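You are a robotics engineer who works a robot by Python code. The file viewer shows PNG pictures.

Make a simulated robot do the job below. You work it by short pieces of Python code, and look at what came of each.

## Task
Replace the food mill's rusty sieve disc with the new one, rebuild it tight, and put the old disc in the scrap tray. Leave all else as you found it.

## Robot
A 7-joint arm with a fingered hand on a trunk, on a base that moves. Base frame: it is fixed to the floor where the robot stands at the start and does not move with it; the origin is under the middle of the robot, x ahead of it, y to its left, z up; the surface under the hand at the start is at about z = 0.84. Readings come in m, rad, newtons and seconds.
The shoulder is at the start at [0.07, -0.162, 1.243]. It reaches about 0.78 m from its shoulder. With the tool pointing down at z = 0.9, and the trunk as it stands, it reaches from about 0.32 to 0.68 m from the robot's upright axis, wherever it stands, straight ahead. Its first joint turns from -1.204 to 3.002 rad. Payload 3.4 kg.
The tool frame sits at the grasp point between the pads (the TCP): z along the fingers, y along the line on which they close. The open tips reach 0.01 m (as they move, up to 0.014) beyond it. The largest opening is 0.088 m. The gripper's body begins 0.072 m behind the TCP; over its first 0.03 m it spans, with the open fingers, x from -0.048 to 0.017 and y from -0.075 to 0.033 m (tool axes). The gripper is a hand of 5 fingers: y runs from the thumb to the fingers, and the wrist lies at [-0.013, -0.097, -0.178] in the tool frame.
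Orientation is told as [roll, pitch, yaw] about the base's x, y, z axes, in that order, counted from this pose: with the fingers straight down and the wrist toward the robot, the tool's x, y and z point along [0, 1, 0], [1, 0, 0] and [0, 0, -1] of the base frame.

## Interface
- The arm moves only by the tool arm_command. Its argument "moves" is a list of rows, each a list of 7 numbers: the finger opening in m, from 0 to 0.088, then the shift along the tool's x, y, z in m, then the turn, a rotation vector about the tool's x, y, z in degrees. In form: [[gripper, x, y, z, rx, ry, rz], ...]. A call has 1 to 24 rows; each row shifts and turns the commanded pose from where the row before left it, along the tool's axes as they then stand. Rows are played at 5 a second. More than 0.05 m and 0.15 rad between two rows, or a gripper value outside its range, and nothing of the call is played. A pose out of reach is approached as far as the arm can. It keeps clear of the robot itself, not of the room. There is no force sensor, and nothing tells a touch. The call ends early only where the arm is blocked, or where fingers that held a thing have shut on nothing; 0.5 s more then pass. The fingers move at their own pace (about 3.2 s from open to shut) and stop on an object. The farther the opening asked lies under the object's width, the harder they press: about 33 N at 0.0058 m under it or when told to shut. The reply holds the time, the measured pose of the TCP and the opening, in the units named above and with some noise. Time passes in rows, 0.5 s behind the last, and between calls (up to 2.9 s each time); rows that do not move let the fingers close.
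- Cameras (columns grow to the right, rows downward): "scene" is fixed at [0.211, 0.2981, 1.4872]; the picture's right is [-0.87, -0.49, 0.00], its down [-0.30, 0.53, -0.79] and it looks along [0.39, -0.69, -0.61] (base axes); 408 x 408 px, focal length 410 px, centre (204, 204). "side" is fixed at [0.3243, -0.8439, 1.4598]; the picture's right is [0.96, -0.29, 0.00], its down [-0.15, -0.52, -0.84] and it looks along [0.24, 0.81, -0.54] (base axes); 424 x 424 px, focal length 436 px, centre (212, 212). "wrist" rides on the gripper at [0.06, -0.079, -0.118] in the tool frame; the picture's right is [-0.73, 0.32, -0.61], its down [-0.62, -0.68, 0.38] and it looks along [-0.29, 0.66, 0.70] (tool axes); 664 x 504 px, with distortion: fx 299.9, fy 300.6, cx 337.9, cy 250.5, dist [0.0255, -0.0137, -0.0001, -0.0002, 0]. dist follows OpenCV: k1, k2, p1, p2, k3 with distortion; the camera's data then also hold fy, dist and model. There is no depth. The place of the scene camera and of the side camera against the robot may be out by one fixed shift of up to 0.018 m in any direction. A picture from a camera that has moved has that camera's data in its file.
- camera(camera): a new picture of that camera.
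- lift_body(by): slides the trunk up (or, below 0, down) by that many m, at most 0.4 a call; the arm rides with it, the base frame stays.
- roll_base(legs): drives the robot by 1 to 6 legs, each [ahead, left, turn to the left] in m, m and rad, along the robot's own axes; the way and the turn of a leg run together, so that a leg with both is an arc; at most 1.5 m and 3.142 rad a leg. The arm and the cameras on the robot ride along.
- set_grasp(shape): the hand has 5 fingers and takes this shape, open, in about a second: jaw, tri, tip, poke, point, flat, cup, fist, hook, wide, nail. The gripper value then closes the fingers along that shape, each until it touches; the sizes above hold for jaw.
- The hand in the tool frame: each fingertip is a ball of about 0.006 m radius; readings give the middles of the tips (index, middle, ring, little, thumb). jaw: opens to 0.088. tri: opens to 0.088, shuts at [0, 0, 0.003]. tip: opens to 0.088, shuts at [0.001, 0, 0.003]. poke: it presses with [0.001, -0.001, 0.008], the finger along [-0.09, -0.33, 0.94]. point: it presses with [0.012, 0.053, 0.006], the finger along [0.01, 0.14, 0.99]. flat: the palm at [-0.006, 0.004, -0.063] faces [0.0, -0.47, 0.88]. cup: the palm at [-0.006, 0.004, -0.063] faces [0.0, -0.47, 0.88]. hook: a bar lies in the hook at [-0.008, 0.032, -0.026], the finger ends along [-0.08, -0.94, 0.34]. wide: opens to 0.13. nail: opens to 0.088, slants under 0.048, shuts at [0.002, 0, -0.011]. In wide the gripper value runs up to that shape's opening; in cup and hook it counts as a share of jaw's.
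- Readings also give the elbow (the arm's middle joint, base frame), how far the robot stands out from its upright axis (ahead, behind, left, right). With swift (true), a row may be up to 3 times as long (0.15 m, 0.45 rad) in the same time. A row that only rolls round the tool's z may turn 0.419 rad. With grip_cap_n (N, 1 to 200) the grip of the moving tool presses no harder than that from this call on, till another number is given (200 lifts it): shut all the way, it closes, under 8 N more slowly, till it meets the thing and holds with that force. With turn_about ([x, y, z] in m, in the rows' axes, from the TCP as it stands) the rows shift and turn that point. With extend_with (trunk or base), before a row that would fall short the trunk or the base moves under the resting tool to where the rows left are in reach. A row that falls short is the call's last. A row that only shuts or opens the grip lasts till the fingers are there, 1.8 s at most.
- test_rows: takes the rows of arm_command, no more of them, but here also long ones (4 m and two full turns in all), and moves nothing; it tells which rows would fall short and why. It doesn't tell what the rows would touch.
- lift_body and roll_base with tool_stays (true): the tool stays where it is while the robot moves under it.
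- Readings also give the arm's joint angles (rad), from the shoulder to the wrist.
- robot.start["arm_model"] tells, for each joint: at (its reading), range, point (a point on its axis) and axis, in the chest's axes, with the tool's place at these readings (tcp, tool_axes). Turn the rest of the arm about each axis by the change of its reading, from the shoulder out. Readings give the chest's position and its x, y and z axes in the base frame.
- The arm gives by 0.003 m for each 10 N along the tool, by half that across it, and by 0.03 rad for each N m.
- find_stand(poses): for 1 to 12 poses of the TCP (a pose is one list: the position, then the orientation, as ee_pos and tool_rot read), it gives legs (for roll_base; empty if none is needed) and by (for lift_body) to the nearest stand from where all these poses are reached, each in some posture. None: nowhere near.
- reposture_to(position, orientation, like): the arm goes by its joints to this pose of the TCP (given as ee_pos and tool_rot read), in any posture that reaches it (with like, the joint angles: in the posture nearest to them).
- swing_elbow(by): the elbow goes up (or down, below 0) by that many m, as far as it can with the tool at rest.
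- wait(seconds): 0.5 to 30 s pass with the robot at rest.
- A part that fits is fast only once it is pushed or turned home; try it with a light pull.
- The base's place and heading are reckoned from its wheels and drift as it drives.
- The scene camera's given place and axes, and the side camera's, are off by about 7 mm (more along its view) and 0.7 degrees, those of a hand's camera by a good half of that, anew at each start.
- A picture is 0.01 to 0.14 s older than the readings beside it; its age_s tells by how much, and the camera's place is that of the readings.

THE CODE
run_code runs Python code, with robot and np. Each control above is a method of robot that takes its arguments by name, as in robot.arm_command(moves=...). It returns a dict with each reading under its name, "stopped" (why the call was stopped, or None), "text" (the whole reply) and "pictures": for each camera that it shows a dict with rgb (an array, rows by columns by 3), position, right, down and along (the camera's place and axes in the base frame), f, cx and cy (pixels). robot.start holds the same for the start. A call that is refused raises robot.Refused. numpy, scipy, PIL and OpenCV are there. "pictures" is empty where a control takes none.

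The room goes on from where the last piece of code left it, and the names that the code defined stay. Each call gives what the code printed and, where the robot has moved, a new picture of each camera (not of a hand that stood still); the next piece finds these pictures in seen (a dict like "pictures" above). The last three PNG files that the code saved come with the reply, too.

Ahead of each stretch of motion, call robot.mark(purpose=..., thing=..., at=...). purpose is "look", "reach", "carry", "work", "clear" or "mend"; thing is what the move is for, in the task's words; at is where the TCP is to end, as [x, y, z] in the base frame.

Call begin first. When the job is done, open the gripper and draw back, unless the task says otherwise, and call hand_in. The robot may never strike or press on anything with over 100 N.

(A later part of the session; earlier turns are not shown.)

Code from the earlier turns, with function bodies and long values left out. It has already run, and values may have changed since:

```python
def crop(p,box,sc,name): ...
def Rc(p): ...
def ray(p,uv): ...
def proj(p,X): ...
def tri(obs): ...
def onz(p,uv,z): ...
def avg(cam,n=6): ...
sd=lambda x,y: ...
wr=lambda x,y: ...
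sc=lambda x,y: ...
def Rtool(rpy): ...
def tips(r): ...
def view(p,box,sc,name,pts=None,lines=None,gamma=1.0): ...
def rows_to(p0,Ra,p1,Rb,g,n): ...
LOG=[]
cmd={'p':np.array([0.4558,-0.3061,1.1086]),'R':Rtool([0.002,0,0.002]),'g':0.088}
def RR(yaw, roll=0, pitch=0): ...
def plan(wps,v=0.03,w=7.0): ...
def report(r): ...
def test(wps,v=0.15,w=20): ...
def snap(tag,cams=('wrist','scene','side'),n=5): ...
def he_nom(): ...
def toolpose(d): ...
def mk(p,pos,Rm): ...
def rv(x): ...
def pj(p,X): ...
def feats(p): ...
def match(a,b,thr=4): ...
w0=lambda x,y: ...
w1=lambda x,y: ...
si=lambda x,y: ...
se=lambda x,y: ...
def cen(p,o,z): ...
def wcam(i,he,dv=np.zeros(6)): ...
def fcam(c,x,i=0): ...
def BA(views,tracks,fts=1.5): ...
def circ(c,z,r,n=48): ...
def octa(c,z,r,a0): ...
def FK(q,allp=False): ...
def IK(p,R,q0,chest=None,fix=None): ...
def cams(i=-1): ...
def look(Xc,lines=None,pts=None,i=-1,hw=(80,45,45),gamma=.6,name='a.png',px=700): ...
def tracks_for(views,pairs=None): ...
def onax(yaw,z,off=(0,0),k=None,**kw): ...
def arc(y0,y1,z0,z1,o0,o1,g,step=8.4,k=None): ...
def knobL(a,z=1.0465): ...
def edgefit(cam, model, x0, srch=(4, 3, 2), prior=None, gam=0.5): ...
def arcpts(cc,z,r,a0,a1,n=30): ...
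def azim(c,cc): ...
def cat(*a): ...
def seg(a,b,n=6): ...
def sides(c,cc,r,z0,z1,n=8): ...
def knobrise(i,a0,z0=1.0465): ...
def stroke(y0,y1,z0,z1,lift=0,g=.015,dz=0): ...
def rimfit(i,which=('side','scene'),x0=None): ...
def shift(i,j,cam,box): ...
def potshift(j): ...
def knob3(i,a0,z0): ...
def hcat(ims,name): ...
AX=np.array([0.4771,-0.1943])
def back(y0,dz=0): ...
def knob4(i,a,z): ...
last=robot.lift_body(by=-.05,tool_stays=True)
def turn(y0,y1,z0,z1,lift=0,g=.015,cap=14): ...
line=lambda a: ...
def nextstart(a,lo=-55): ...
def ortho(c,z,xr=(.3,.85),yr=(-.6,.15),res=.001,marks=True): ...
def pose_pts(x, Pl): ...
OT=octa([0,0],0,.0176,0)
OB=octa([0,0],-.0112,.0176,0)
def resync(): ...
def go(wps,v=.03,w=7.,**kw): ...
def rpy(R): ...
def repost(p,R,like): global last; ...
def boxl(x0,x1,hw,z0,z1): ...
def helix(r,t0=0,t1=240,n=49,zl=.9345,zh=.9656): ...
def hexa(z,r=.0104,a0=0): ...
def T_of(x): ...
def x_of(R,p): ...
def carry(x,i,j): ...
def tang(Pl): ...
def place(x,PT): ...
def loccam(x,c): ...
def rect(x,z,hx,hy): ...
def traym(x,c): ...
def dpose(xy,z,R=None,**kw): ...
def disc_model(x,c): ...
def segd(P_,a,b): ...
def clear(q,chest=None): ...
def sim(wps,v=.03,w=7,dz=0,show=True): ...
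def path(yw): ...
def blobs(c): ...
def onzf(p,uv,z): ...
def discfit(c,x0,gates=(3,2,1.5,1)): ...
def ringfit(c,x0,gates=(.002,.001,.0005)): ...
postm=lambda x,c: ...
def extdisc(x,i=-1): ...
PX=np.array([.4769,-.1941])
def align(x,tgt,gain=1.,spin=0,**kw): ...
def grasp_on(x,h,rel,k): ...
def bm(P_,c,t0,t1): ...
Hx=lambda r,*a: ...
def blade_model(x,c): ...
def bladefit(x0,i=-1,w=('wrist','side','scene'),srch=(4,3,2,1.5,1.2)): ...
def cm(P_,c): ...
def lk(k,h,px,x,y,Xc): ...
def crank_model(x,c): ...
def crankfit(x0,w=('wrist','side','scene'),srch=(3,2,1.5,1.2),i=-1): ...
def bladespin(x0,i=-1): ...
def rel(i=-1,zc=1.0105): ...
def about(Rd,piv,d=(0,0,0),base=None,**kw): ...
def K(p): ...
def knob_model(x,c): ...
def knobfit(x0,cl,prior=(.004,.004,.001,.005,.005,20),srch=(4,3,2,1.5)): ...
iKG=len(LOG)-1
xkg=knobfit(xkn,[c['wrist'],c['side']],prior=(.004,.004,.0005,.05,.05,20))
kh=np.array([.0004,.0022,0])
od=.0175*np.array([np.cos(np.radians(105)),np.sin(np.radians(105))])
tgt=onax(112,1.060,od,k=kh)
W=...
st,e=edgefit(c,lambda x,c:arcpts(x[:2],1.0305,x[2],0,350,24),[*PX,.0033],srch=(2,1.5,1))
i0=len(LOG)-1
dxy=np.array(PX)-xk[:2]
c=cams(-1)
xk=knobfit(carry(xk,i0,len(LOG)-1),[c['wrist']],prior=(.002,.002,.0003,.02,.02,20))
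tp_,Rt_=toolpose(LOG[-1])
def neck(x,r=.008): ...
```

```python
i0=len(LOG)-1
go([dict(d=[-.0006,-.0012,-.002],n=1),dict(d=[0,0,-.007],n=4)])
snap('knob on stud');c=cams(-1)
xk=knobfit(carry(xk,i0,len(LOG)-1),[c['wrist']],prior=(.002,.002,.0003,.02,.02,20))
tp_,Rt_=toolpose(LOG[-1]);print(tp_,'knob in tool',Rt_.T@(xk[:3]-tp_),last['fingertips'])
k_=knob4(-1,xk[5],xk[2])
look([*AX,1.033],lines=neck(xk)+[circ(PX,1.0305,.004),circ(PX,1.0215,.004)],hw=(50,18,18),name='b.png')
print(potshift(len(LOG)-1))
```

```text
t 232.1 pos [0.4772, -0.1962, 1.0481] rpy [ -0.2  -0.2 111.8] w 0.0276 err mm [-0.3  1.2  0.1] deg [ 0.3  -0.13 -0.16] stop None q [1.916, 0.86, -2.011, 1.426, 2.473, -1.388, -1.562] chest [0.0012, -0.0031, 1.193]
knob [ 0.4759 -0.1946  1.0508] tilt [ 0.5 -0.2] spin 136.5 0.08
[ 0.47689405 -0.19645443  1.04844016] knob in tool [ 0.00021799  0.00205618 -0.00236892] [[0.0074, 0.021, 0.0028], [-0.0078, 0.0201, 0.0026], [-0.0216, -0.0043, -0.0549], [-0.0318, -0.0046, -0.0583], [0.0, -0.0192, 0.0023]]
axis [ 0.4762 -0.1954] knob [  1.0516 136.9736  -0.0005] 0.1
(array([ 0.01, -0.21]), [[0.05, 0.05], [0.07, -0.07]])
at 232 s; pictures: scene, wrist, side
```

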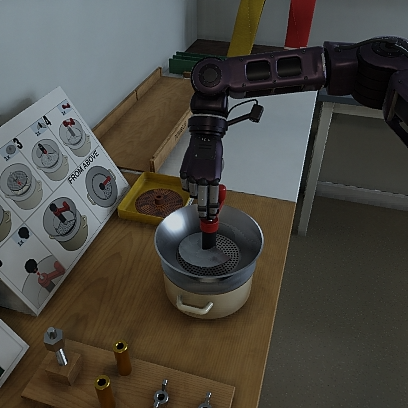

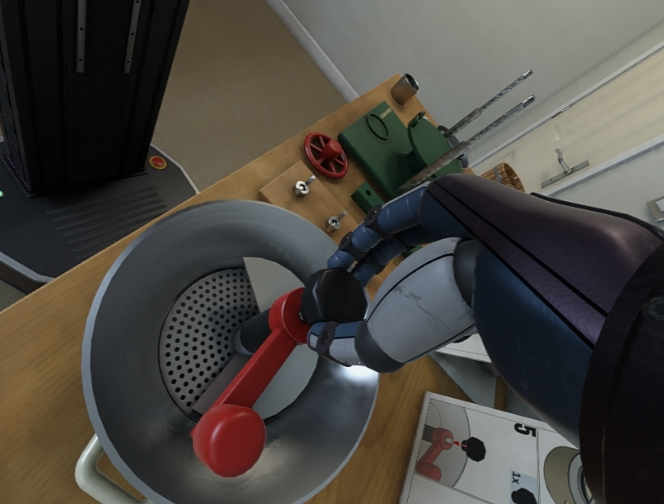

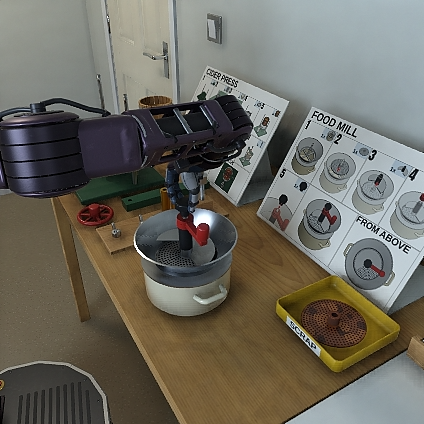

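View /workdir/runs/start0/b.png

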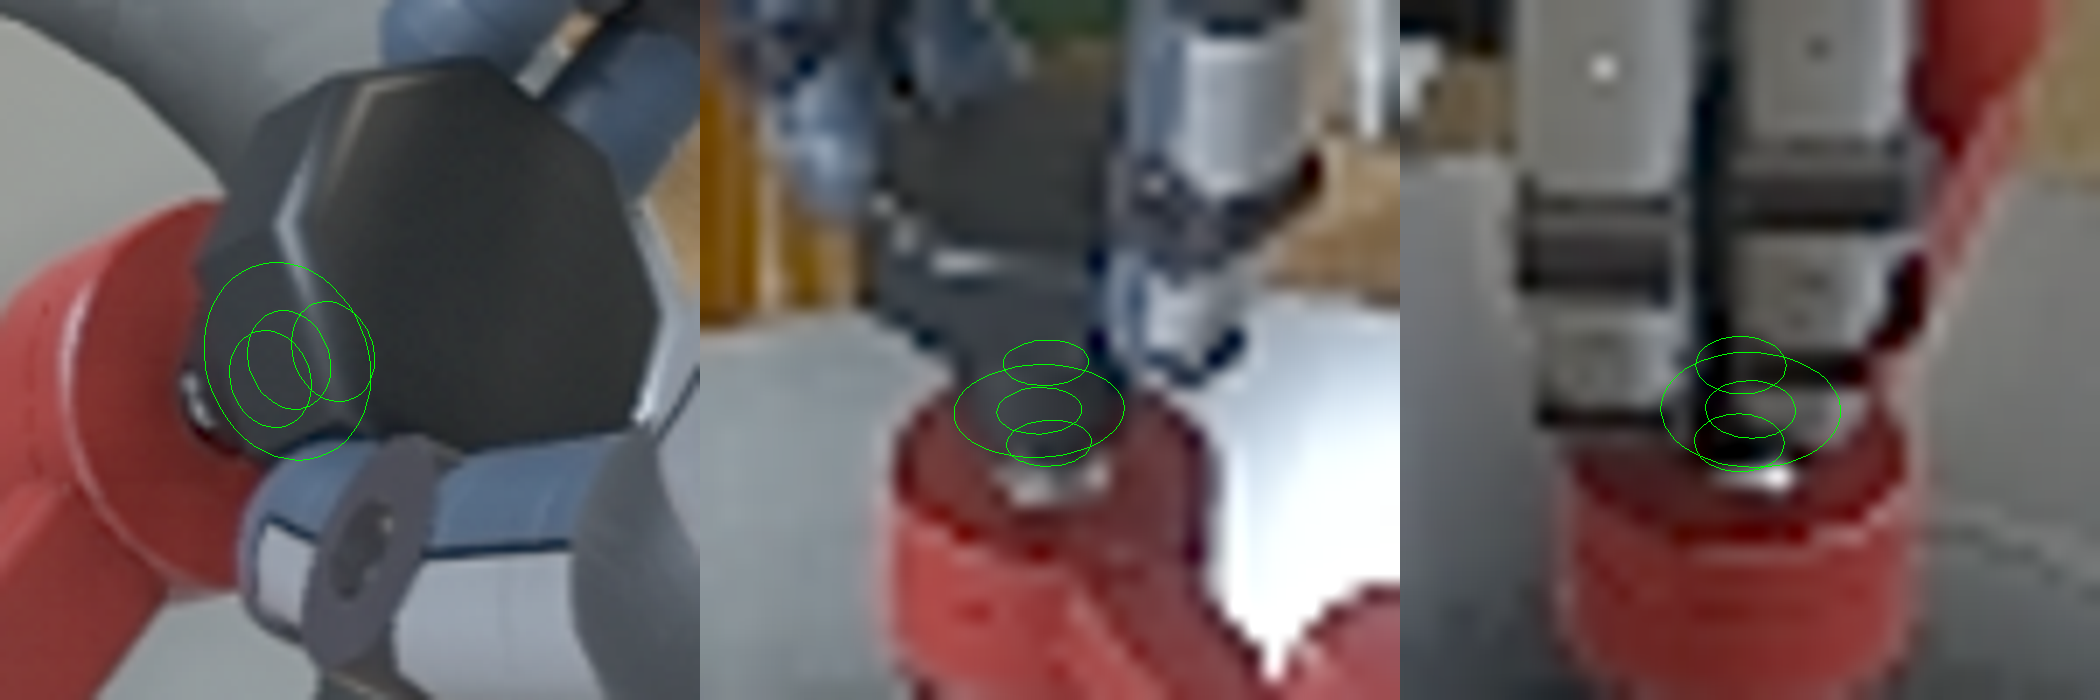

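```python
kh=np.array([.0003,.002,0])
o0=(cmd['p']-onax(112,1.048,k=kh)['p'])[:2]
A=arc(112,-85,1.0472,1.0462,o0*.7,(0,0),.015,k=kh)
robot.mark(purpose='work',thing='knob',at=[0.477,-0.194,1.0435])
go(A,grip_cap_n=14)
snap('screw1');c=cams(-1)
tp_,Rt_=toolpose(LOG[-1]);print(tp_,last['fingertips'])
k_=knob4(-1,137-197,1.051)
look([*AX,1.033],lines=[octa(AX,k_[0],.0176,k_[1])],hw=(70,22,22),name='b.png')
try: print(potshift(len(LOG)-1))
except Exception as ex: print(ex)
```

```text
t 237.3 pos [0.4774, -0.1914, 1.0472] rpy [  0.2   0.1 -85.1] w 0.0286 err mm [0.8 0.9 1. ] deg [ 0.07 -0.17 -0.14] stop None q [2.332, 0.321, -2.559, 1.848, 1.834, -1.381, 2.569] chest [0.0013, -0.0021, 1.1925]
[ 0.47636627 -0.19146695  1.04703217] [[0.007, 0.0222, 0.0029], [-0.0074, 0.0205, 0.0026], [-0.0216, -0.0043, -0.0549], [-0.0318, -0.0046, -0.0583], [0.0012, -0.0189, 0.0021]]
axis [ 0.4775 -0.1929] knob [  1.0508 -60.8415  -0.0005] 0.12
(array([-0.01, -0.2 ]), [[0.05, 0.05], [0.08, -0.05]])
at 237 s; pictures: scene, wrist, side
```

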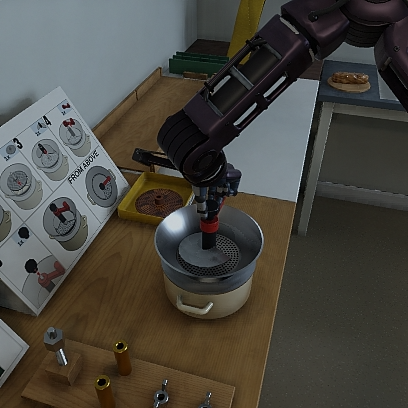

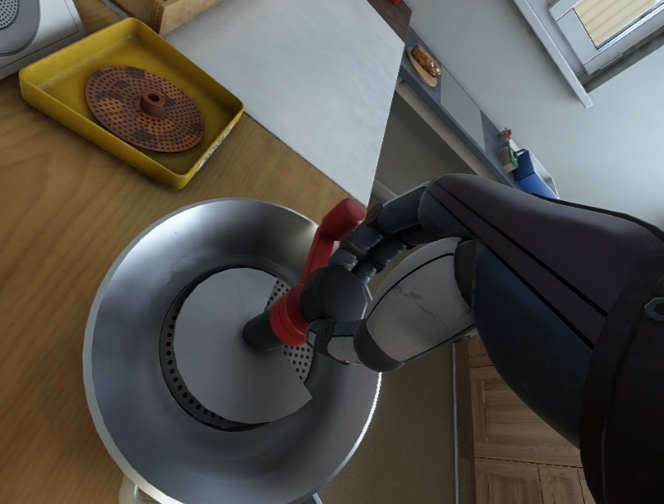

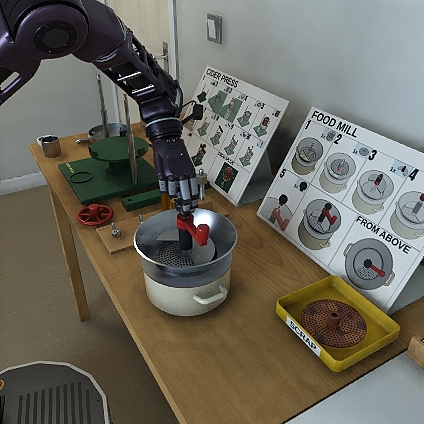

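View /workdir/runs/start0/b.png

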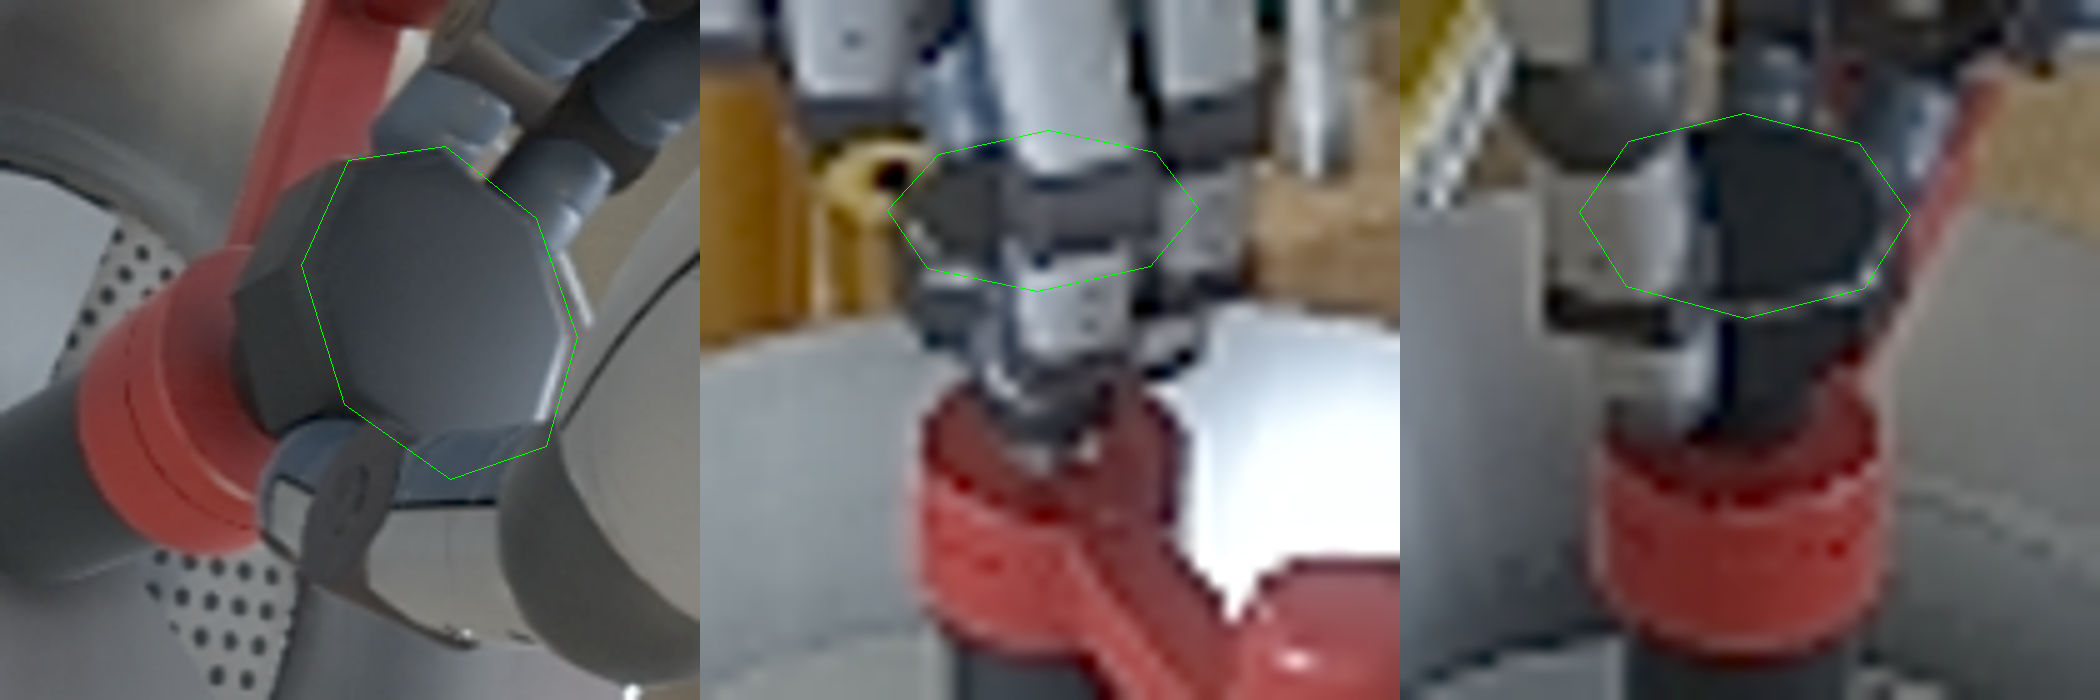

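```python
KA=[137.,k_[1]];KZ=[1.0516,k_[0]]
zline=lambda a:1.0516+(a-137)/360*.00125
def back2(y0):
    go([dict(g=.05,n=1),dict(R=RR(y0),n=9)]);snap('back',n=3)
    k=knob4(-1,KA[-1],zline(KA[-1]));print('expected',round(zline(k[1]),4));return k
def flatnear(a,y): return y+((a+22.5-y+22.5)%45-22.5)
def cw(y0,y1,a,g=.015,cap=14,step=8.4):
    e=toolpose(LOG[-1])[0]-cmd['p'];o=-e[:2]
    z0=zline(a)-.0032;z1=zline(a+y1-y0)-.0032
    A=arc(y0,y1,z0-e[2]*.7,z1-.0004,o*.8,(0,0),g,step=step)
    go([onax(y0,z0-e[2]*.7,o*.8,g=.038,n=1),dict(g=g,n=1)]+A,grip_cap_n=cap)
    d=snap('screw',n=3);print(last['fingertips'],toolpose(d)[0].round(4))
    k=knob4(-1,a+y1-y0,zline(a+y1-y0));KA.append(k[1]);KZ.append(k[0]);print('expected',round(zline(k[1]),4),potshift(len(LOG)-1));return k
y0=flatnear(KA[-1],100)
k_=back2(y0)
look([*AX,1.033],lines=[octa(AX,k_[0],.0176,k_[1])],hw=(90,22,22),name='b.png')
```

```text
Traceback (most recent call last):
  File "code121", line 15, in <module>
    k_=back2(y0)
  File "code121", line 4, in back2
    go([dict(g=.05,n=1),dict(R=RR(y0),n=9)]);snap('back',n=3)
    ~~^^^^^^^^^^^^^^^^^^^^^^^^^^^^^^^^^^^^^^
  File "code59", line 8, in go
    if not t.startswith('every row'): raise RuntimeError(t)
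                                      ^^^^^^^^^^^^^^^^^^^^^
RuntimeError: would fall short: row 2, 3, 4, 5, 6, 7, 8, 9, 10 (row 2: joint 3, 6 at its end (1 is at the shoulder); short by 0.001 m and 0.227 rad; another posture of the arm reaches the last pose; with extend_with the robot looks for a place from which the rows are in reach)
fingertips at the last pose, as now bent (base frame): [[0.466, -0.171, 1.045], [0.48, -0.17, 1.045], [0.497, -0.194, 1.103], [0.507, -0.193, 1.107], [0.477, -0.211, 1.046]]
at 237 s; pictures: scene, wrist, side
```

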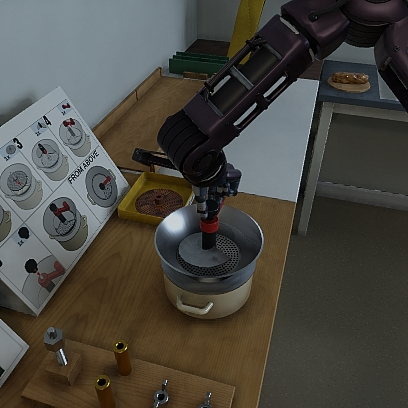

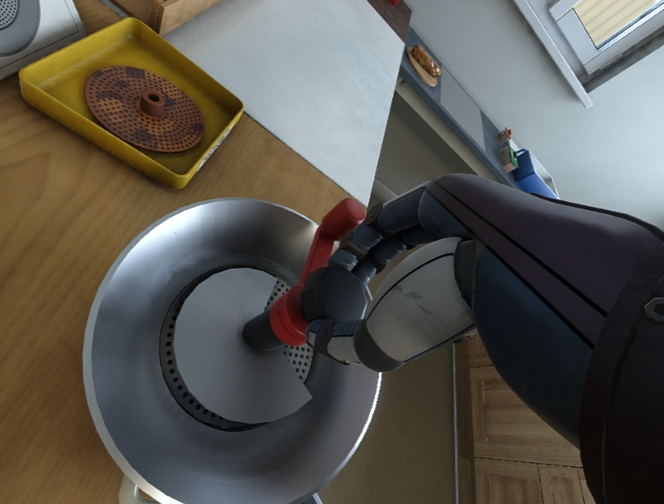

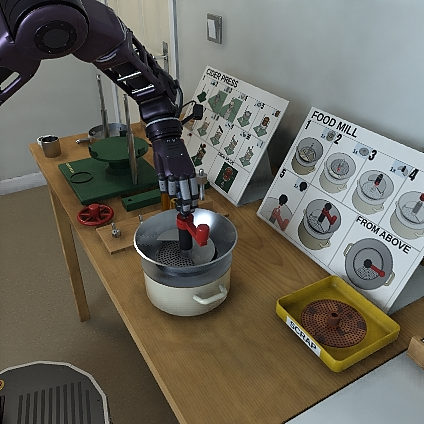

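View /workdir/runs/start0/b.png

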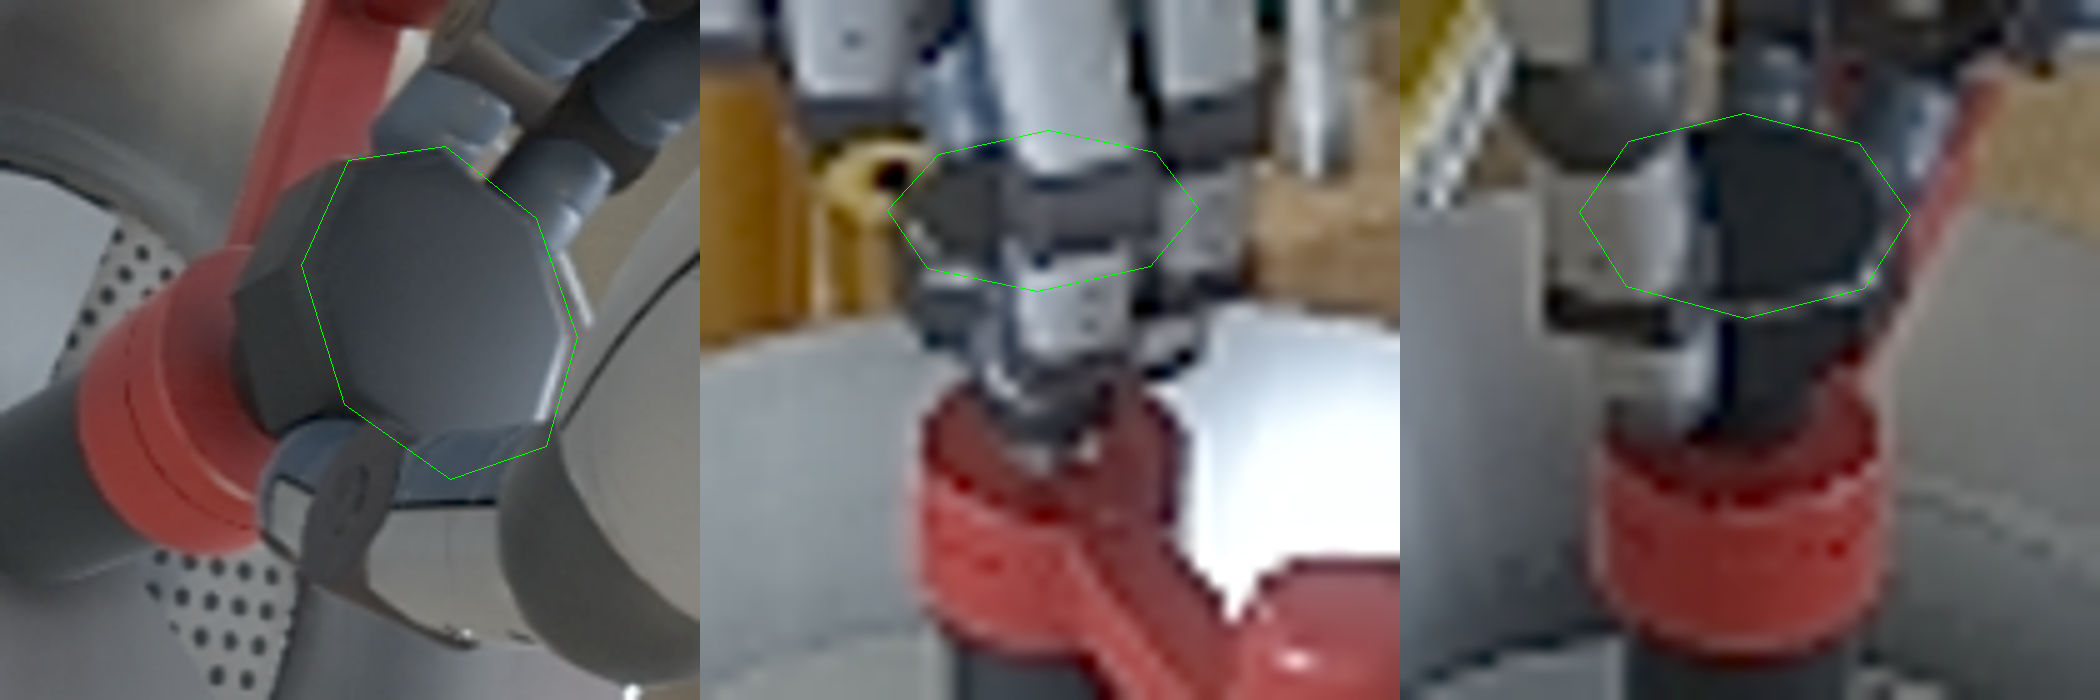

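```python
ycur=-85.
def back2(y0):
    global ycur
    n=int(np.ceil(abs(y0-ycur)/21))
    go([dict(g=.05,n=1)]+[dict(R=RR(ycur+(y0-ycur)*(j+1)/n),n=1) for j in range(n)]);ycur=y0;snap('back',n=3)
    k=knob4(-1,KA[-1],zline(KA[-1]));print('expected',round(zline(k[1]),4));return k
y0=flatnear(KA[-1],100)
k_=back2(y0)
look([*AX,1.033],lines=[octa(AX,k_[0],.0176,k_[1])],hw=(90,22,0),name='b.png')
```

```text
t 240.6 pos [0.4743, -0.192, 1.0485] rpy [-0.1 -0.4 96.9] w 0.0501 err mm [-2.3  0.3  2.3] deg [ 0.41 -0.01  0.29] stop None q [1.831, 0.969, -1.841, 1.56, 2.327, -1.262, -1.239] chest [-0.0002, -0.0024, 1.1931]
axis [ 0.4763 -0.1945] knob [  1.0507 -61.983   -0.0002] 0.1
expected 1.0509
at 241 s; pictures: scene, wrist, side, b.png
```

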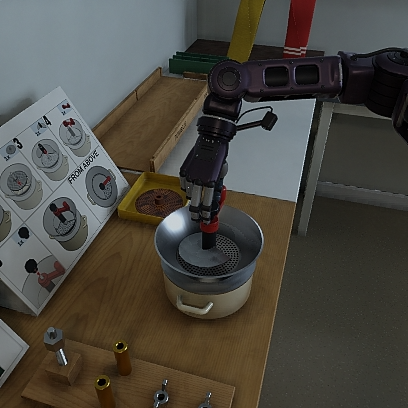

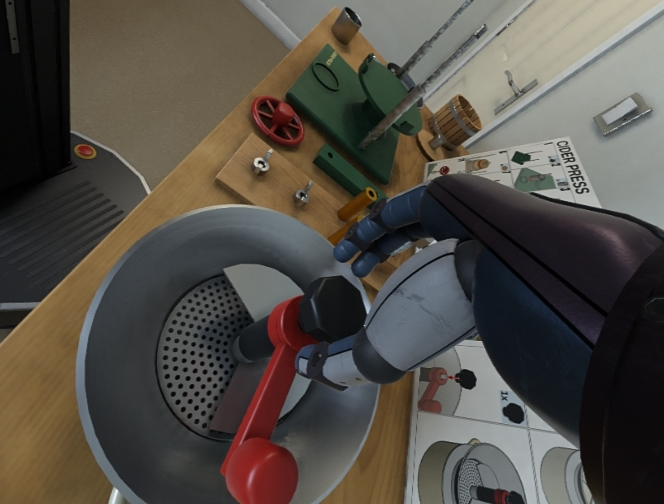

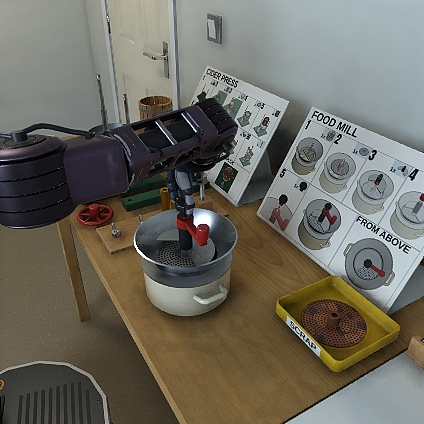

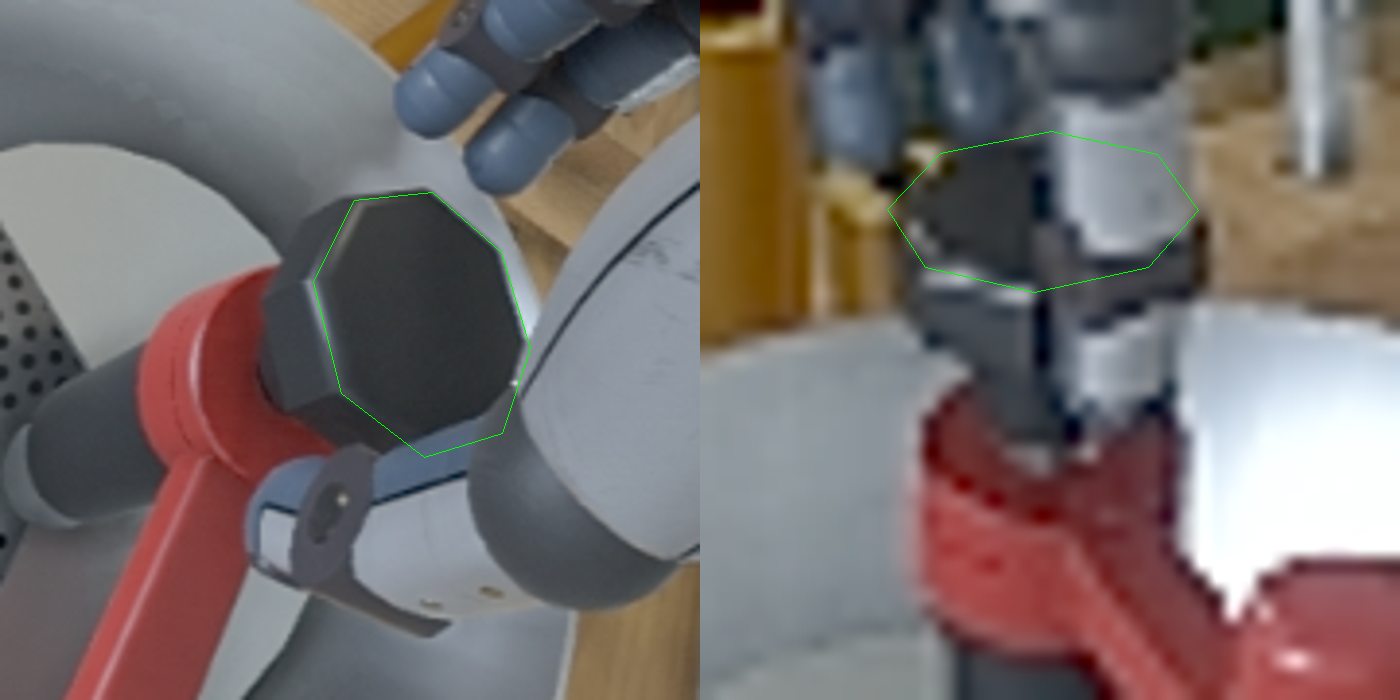

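```python
y0=flatnear(k_[1],100)
k_=cw(y0,-78,k_[1]);ycur=-78
k_=back2(flatnear(KA[-1],100))
look([*AX,1.033],lines=[octa(AX,k_[0],.0176,k_[1])],hw=(90,22,0),name='b.png')
```

```text
t 246.1 pos [0.474, -0.1944, 1.0471] rpy [  0.3   0.  -78. ] w 0.0269 err mm [-2.6 -0.8  0.4] deg [ 0.07 -0.34  0.02] stop None q [2.344, 0.358, -2.546, 1.911, 1.742, -1.354, 2.524] chest [0.0001, -0.0022, 1.1926]
[[0.0063, 0.0201, 0.0034], [-0.0074, 0.0193, 0.0024], [-0.0218, -0.0044, -0.0551], [-0.0311, -0.0044, -0.0582], [0.0008, -0.0201, 0.0022]] [ 0.4745 -0.1935  1.0472]
axis [ 0.4764 -0.1941] knob [   1.0496 -233.2402   -0.0001] 0.15
expected 1.0503 (array([-0.03, -0.15]), [[0.03, 0.05], [0.07, -0.02]])
t 249.9 pos [0.4751, -0.1913, 1.0451] rpy [ -0.2  -0.2 104.3] w 0.049 err mm [-1.5  2.3 -1.6] deg [ 0.26 -0.11  0.02] stop None q [1.831, 0.929, -1.864, 1.503, 2.363, -1.333, -1.374] chest [0.0015, -0.0017, 1.1934]
axis [ 0.4765 -0.1946] knob [   1.0498 -235.8794   -0.0006] 0.09
expected 1.0503
at 250 s; pictures: scene, wrist, side, b.png
```

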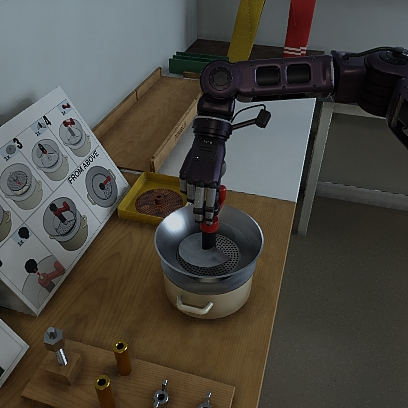

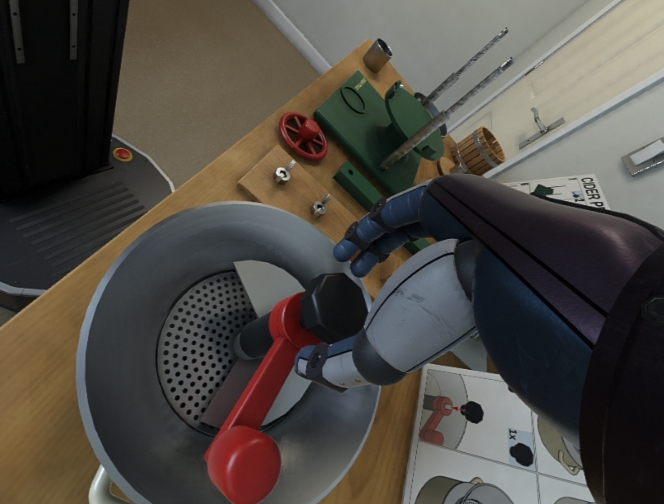

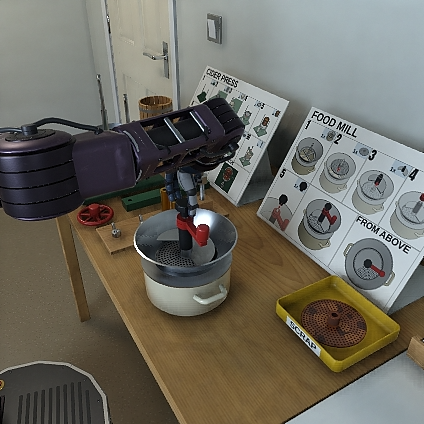

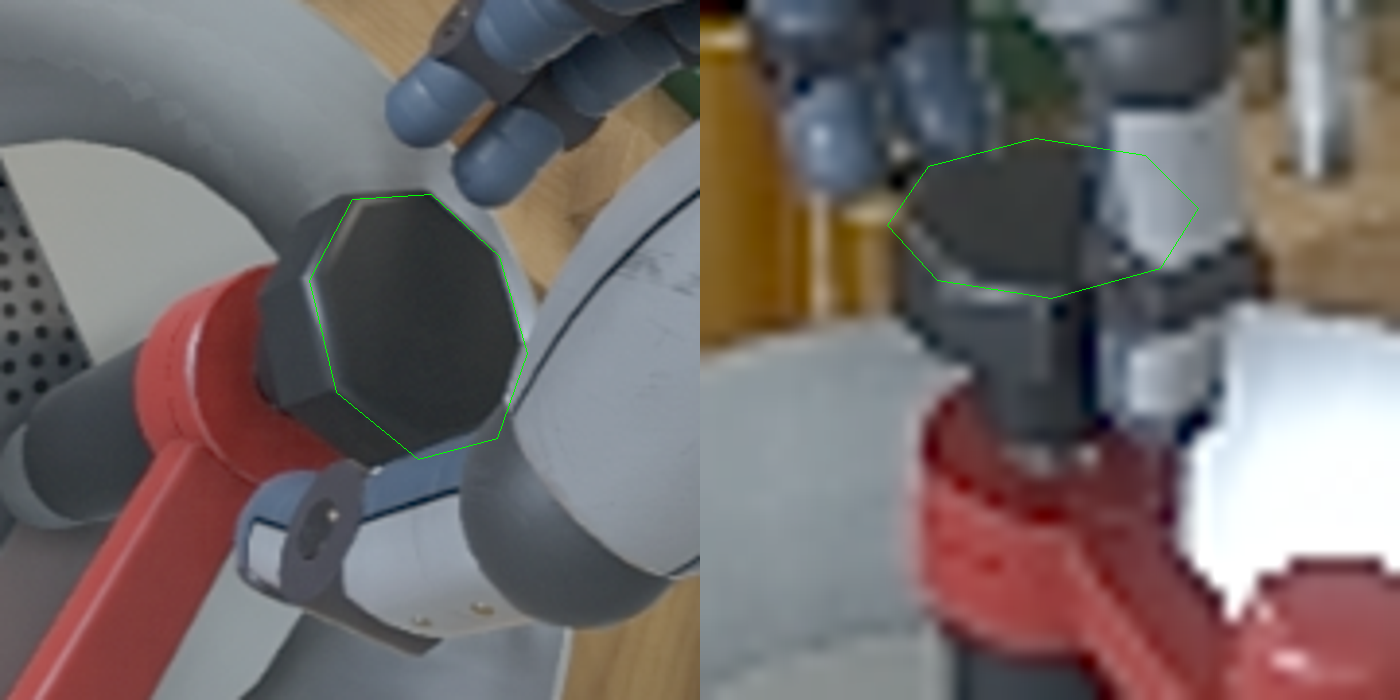

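```python
zline=lambda a:1.0513+(a-137)/360*.00125
for it in range(2):
    y0=flatnear(k_[1],100)
    k_=cw(y0,max(-78,y0-184),k_[1]);ycur=max(-78,y0-184)
    assert abs(k_[0]-zline(k_[1]))<.0015
    k_=back2(flatnear(KA[-1]-2,100))
look([*AX,1.033],lines=[octa(AX,k_[0],.0176,k_[1])],hw=(90,22,0),name='b.png')
```

```text
t 255.6 pos [0.4767, -0.194, 1.0469] rpy [  0.3   0.2 -78. ] w 0.0266 err mm [ 0.1 -0.4  1.1] deg [ 0.24 -0.3  -0.04] stop None q [2.327, 0.372, -2.527, 1.908, 1.726, -1.37, 2.525] chest [0.0011, -0.0018, 1.1938]
[[0.0081, 0.0194, 0.0031], [-0.007, 0.0203, 0.0036], [-0.0221, -0.0038, -0.0552], [-0.0304, -0.0052, -0.0593], [-0.0002, -0.0198, 0.0018]] [ 0.476  -0.1941  1.0472]
axis [ 0.477  -0.1951] knob [   1.0496 -411.3056   -0.    ] 0.17
expected 1.0494 (array([-0.01, -0.15]), [[0.05, 0.05], [0.07, -0.02]])
t 259.0 pos [0.4757, -0.1918, 1.0464] rpy [ -0.1  -0.5 104.4] w 0.0499 err mm [-0.9  1.8  0.6] deg [0.51 0.07 0.2 ] stop None q [1.848, 0.923, -1.885, 1.494, 2.384, -1.335, -1.389] chest [0.0009, -0.0031, 1.1916]
axis [ 0.4766 -0.1944] knob [   1.0495 -414.773    -0.0002] 0.11
expected 1.0494
t 264.6 pos [0.4769, -0.1934, 1.0458] rpy [  0.2   0.3 -77.8] w 0.0295 err mm [0.3 0.2 0.6] deg [ 0.32 -0.11  0.25] stop None q [2.33, 0.368, -2.534, 1.906, 1.731, -1.36, 2.52] chest [0.001, -0.0021, 1.194]
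[[0.0066, 0.0205, 0.0034], [-0.0071, 0.0209, 0.0026], [-0.0212, -0.0036, -0.0548], [-0.0311, -0.005, -0.059], [0.0001, -0.0216, 0.002]] [ 0.4765 -0.193   1.0456]
axis [ 0.4771 -0.1941] knob [   1.0488 -591.7729   -0.0001] 0.19
expected 1.0488 (array([-0.03, -0.17]), [[0.04, 0.05], [0.08, -0.02]])
t 268.0 pos [0.4766, -0.1916, 1.0476] rpy [  0.1  -0.3 104.2] w 0.0493 err mm [-0.   2.   2.4] deg [0.25 0.18 0.44] stop None q [1.843, 0.922, -1.876, 1.496, 2.375, -1.335, -1.377] chest [0.0014, -0.0023, 1.1909]
axis [ 0.4767 -0.1945] knob [   1.049 -593.366   -0.   ] 0.1
expected 1.0488
at 268 s; pictures: scene, wrist, side, b.png
```

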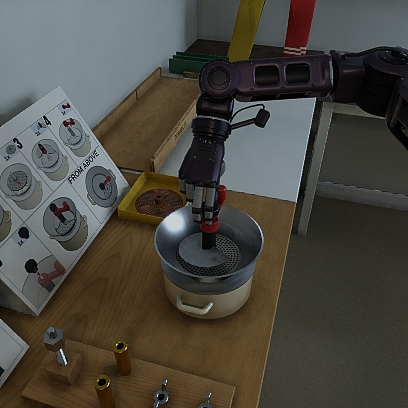

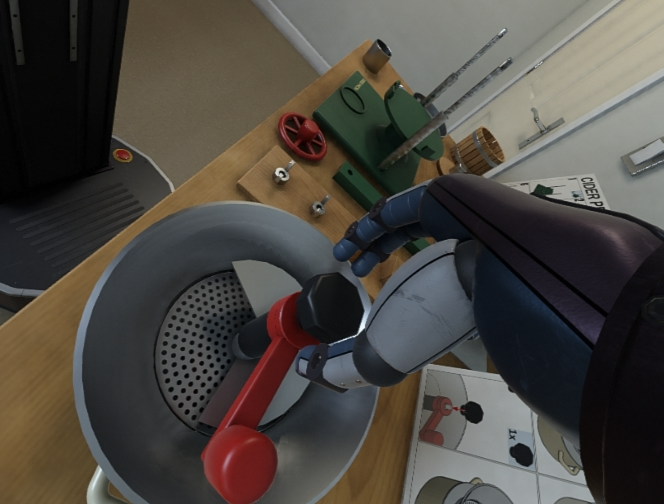

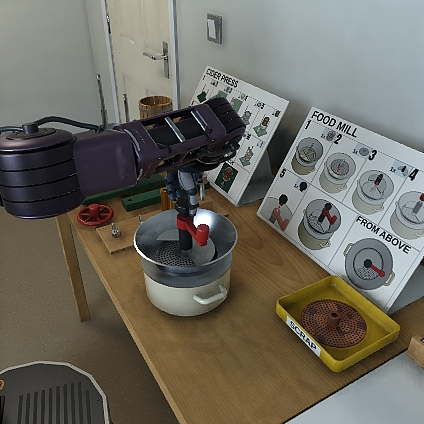

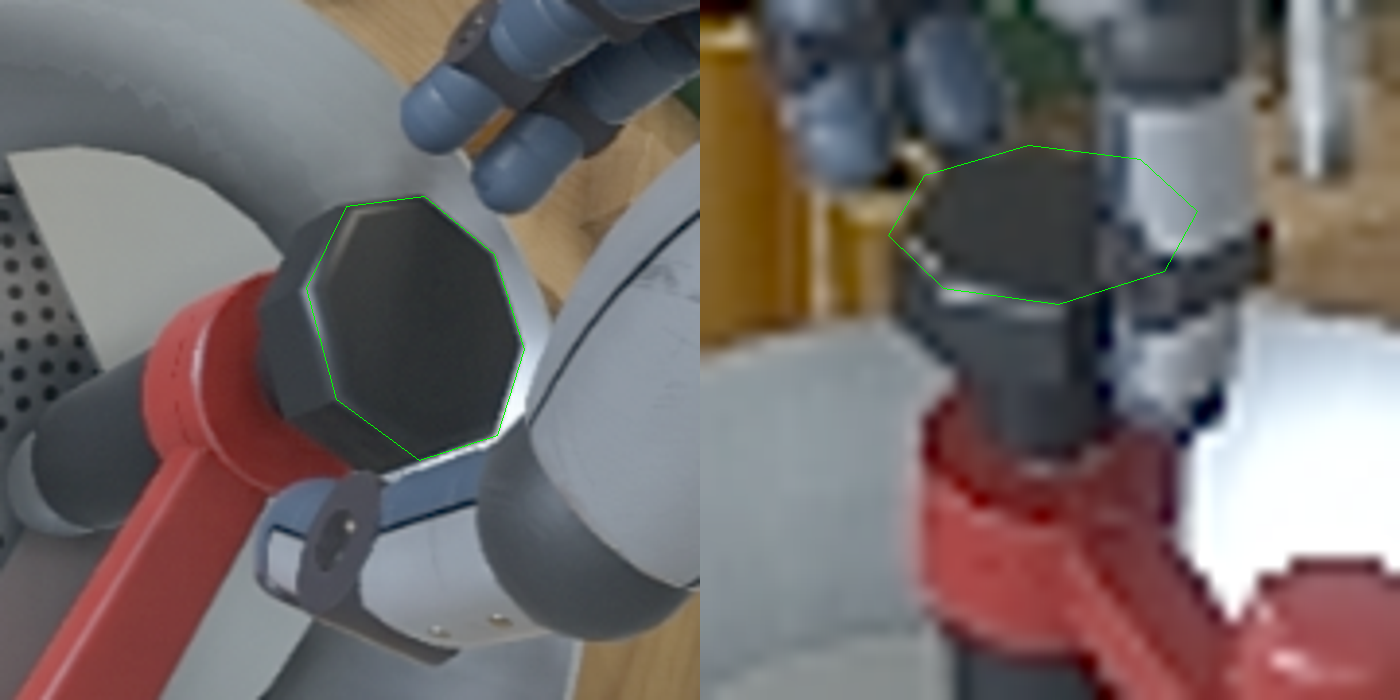

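```python
for it in range(2):
    y0=flatnear(k_[1],100)
    k_=cw(y0,max(-78,y0-184),k_[1]);ycur=max(-78,y0-184)
    assert abs(k_[0]-zline(k_[1]))<.0015
    k_=back2(flatnear(KA[-1]-2,100))
    x_=crankfit(np.array([.4771,-.1948,1.002,.05,.017,-78]))
look([*AX,1.033],lines=[octa(AX,k_[0],.0176,k_[1])],hw=(90,22,0),name='b.png')
```

```text
t 273.5 pos [0.4758, -0.1932, 1.0447] rpy [  0.4   0.  -77.8] w 0.0272 err mm [-0.8  0.4  0.2] deg [ 0.08 -0.39  0.19] stop None q [2.325, 0.375, -2.525, 1.911, 1.719, -1.37, 2.529] chest [0.0015, -0.0022, 1.1934]
[[0.0067, 0.0198, 0.0046], [-0.0074, 0.02, 0.0034], [-0.0204, -0.0035, -0.0545], [-0.0309, -0.0047, -0.0587], [0.0001, -0.0203, 0.0025]] [ 0.4768 -0.1928  1.0449]
axis [ 0.4773 -0.194 ] knob [   1.048  -772.9443    0.    ] 0.31
expected 1.0481 (array([-0.01, -0.14]), [[0.04, 0.05], [0.06, -0.01]])
t 276.8 pos [0.4766, -0.1931, 1.0451] rpy [  0.1  -0.2 102.8] w 0.0504 err mm [-0.   0.5  0.6] deg [0.21 0.11 0.23] stop None q [1.82, 0.934, -1.852, 1.506, 2.354, -1.321, -1.353] chest [0.0003, -0.0027, 1.193]
axis [ 0.4767 -0.1955] knob [   1.0486 -774.8703   -0.0002] 0.11
expected 1.0481
('wrist', 'side', 'scene') [ 0.4764 -0.1946  1.0028] tilt [3.64 3.21] spin -79.2 0.16
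t 282.5 pos [0.4767, -0.1931, 1.0444] rpy [  0.2  -0.1 -77.6] w 0.0275 err mm [0.1 0.5 0.5] deg [-0.06 -0.25  0.36] stop None q [2.325, 0.368, -2.532, 1.911, 1.721, -1.365, 2.529] chest [0.0014, -0.002, 1.1932]
[[0.0076, 0.021, 0.0028], [-0.0066, 0.0205, 0.0035], [-0.0206, -0.0039, -0.0552], [-0.0321, -0.0047, -0.0595], [-0.0007, -0.021, 0.0018]] [ 0.4761 -0.1929  1.0443]
axis [ 0.4769 -0.1935] knob [   1.0475 -957.6167    0.0003] 0.19
expected 1.0475 (array([-0.01, -0.15]), [[0.04, 0.06], [0.05, -0.02]])
t 286.0 pos [0.4762, -0.1931, 1.0455] rpy [-0.3 -0.2 98.3] w 0.0494 err mm [-0.4  0.5  1.6] deg [ 0.28 -0.31  0.38] stop None q [1.824, 0.962, -1.848, 1.545, 2.33, -1.267, -1.274] chest [0.0001, -0.0031, 1.1942]
axis [ 0.4765 -0.195 ] knob [   1.0478 -954.3364   -0.0003] 0.12
expected 1.0475
('wrist', 'side', 'scene') [ 0.4759 -0.1946  1.0033] tilt [4.16 1.99] spin -78.4 0.18
at 286 s; pictures: scene, wrist, side, b.png
```

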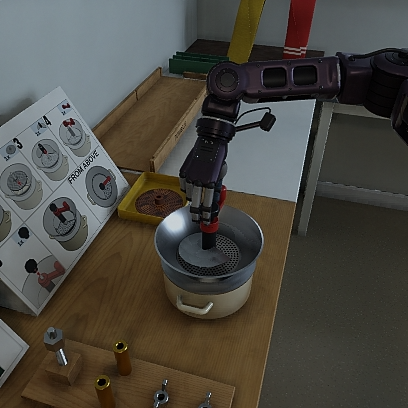

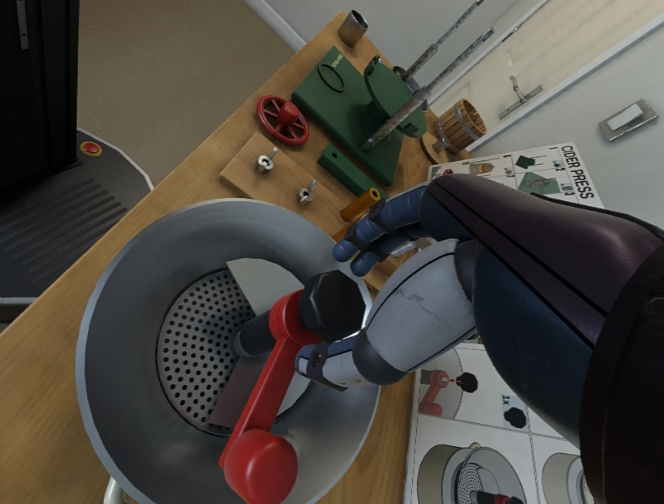

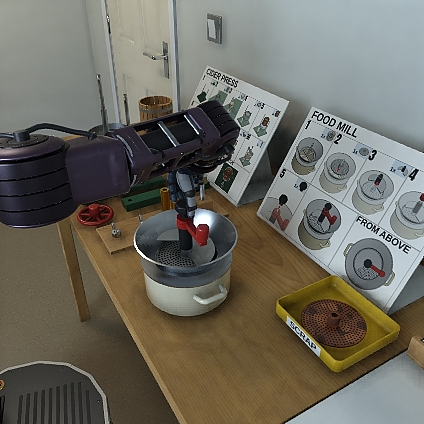

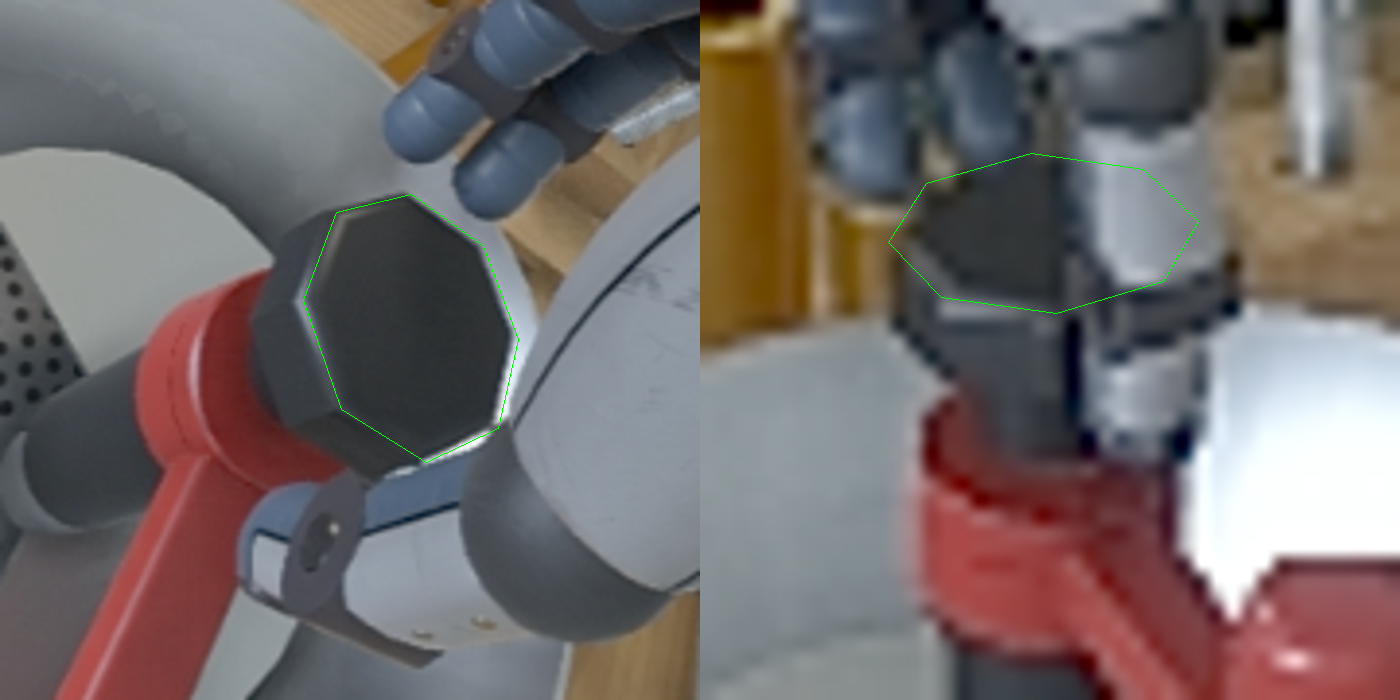

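```python
y0=flatnear(k_[1],100)
k_=cw(y0,max(-78,y0-184),k_[1]);ycur=max(-78,y0-184)
x_=crankfit(np.array([.4771,-.1948,1.002,.03,.017,-78]),w=('side','scene'))
for i in (0,1,4,7,9,13): 
    print(i,LOG[i]['tag'],end=' ');crankfit(np.array([.4771,-.1948,1.002,.02,.01,-78]),w=('side',),i=i)
x_=crankfit(np.array([.4771,-.1948,1.002,.02,.01,-78]),w=('side',))
look([*AX,1.033],lines=[octa(AX,k_[0],.0176,k_[1])],hw=(90,32,0),name='b.png')
```

```text
t 291.6 pos [0.477, -0.1934, 1.0433] rpy [ -0.1  -0.1 -78.1] w 0.0264 err mm [0.4 0.2 0. ] deg [-0.14  0.09 -0.09] stop None q [2.332, 0.358, -2.545, 1.906, 1.738, -1.356, 2.522] chest [0.0023, -0.0019, 1.1938]
[[0.0066, 0.0185, 0.0037], [-0.0072, 0.0189, 0.0032], [-0.0209, -0.0035, -0.0546], [-0.0311, -0.0046, -0.0583], [0.0003, -0.0211, 0.0016]] [ 0.4769 -0.1938  1.0437]
axis [ 0.4777 -0.1937] knob [    1.047  -1132.5399    -0.0002] 0.19
expected 1.0469 (array([-0.04, -0.14]), [[0.03, 0.05], [0.07, -0.01]])
('side', 'scene') [ 0.4767 -0.1947  1.0019] tilt [0.96 4.19] spin -81.1 0.09
0 start ('side',) [ 0.4773 -0.1932  0.9991] tilt [-0.28 -0.45] spin -76.9 0.16
1 overknob ('side',) [ 0.4756 -0.194   1.0022] tilt [ 1.57 -0.59] spin -75.7 0.11
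4 gripknob ('side',) [ 0.4749 -0.1952  1.0036] tilt [ 2.18 -0.87] spin -75.3 0.11
7 back1 ('side',) [ 0.4792 -0.183   0.9935] tilt [0.65 3.34] spin -75.0 0.1
9 grip Traceback (most recent call last):
  File "code126", line 5, in <module>
    print(i,LOG[i]['tag'],end=' ');crankfit(np.array([.4771,-.1948,1.002,.02,.01,-78]),w=('side',),i=i)
                                   ~~~~~~~~^^^^^^^^^^^^^^^^^^^^^^^^^^^^^^^^^^^^^^^^^^^^^^^^^^^^^^^^^^^^
  File "code95", line 14, in crankfit
    c=cams(i);x,e=edgefit([c[k] for k in w],crank_model,x0,srch=srch,prior=np.array([.004,.004,.004,.1,.1,10]))
                           ~^^^
KeyError: 'side'
at 292 s; pictures: scene, wrist, side
```

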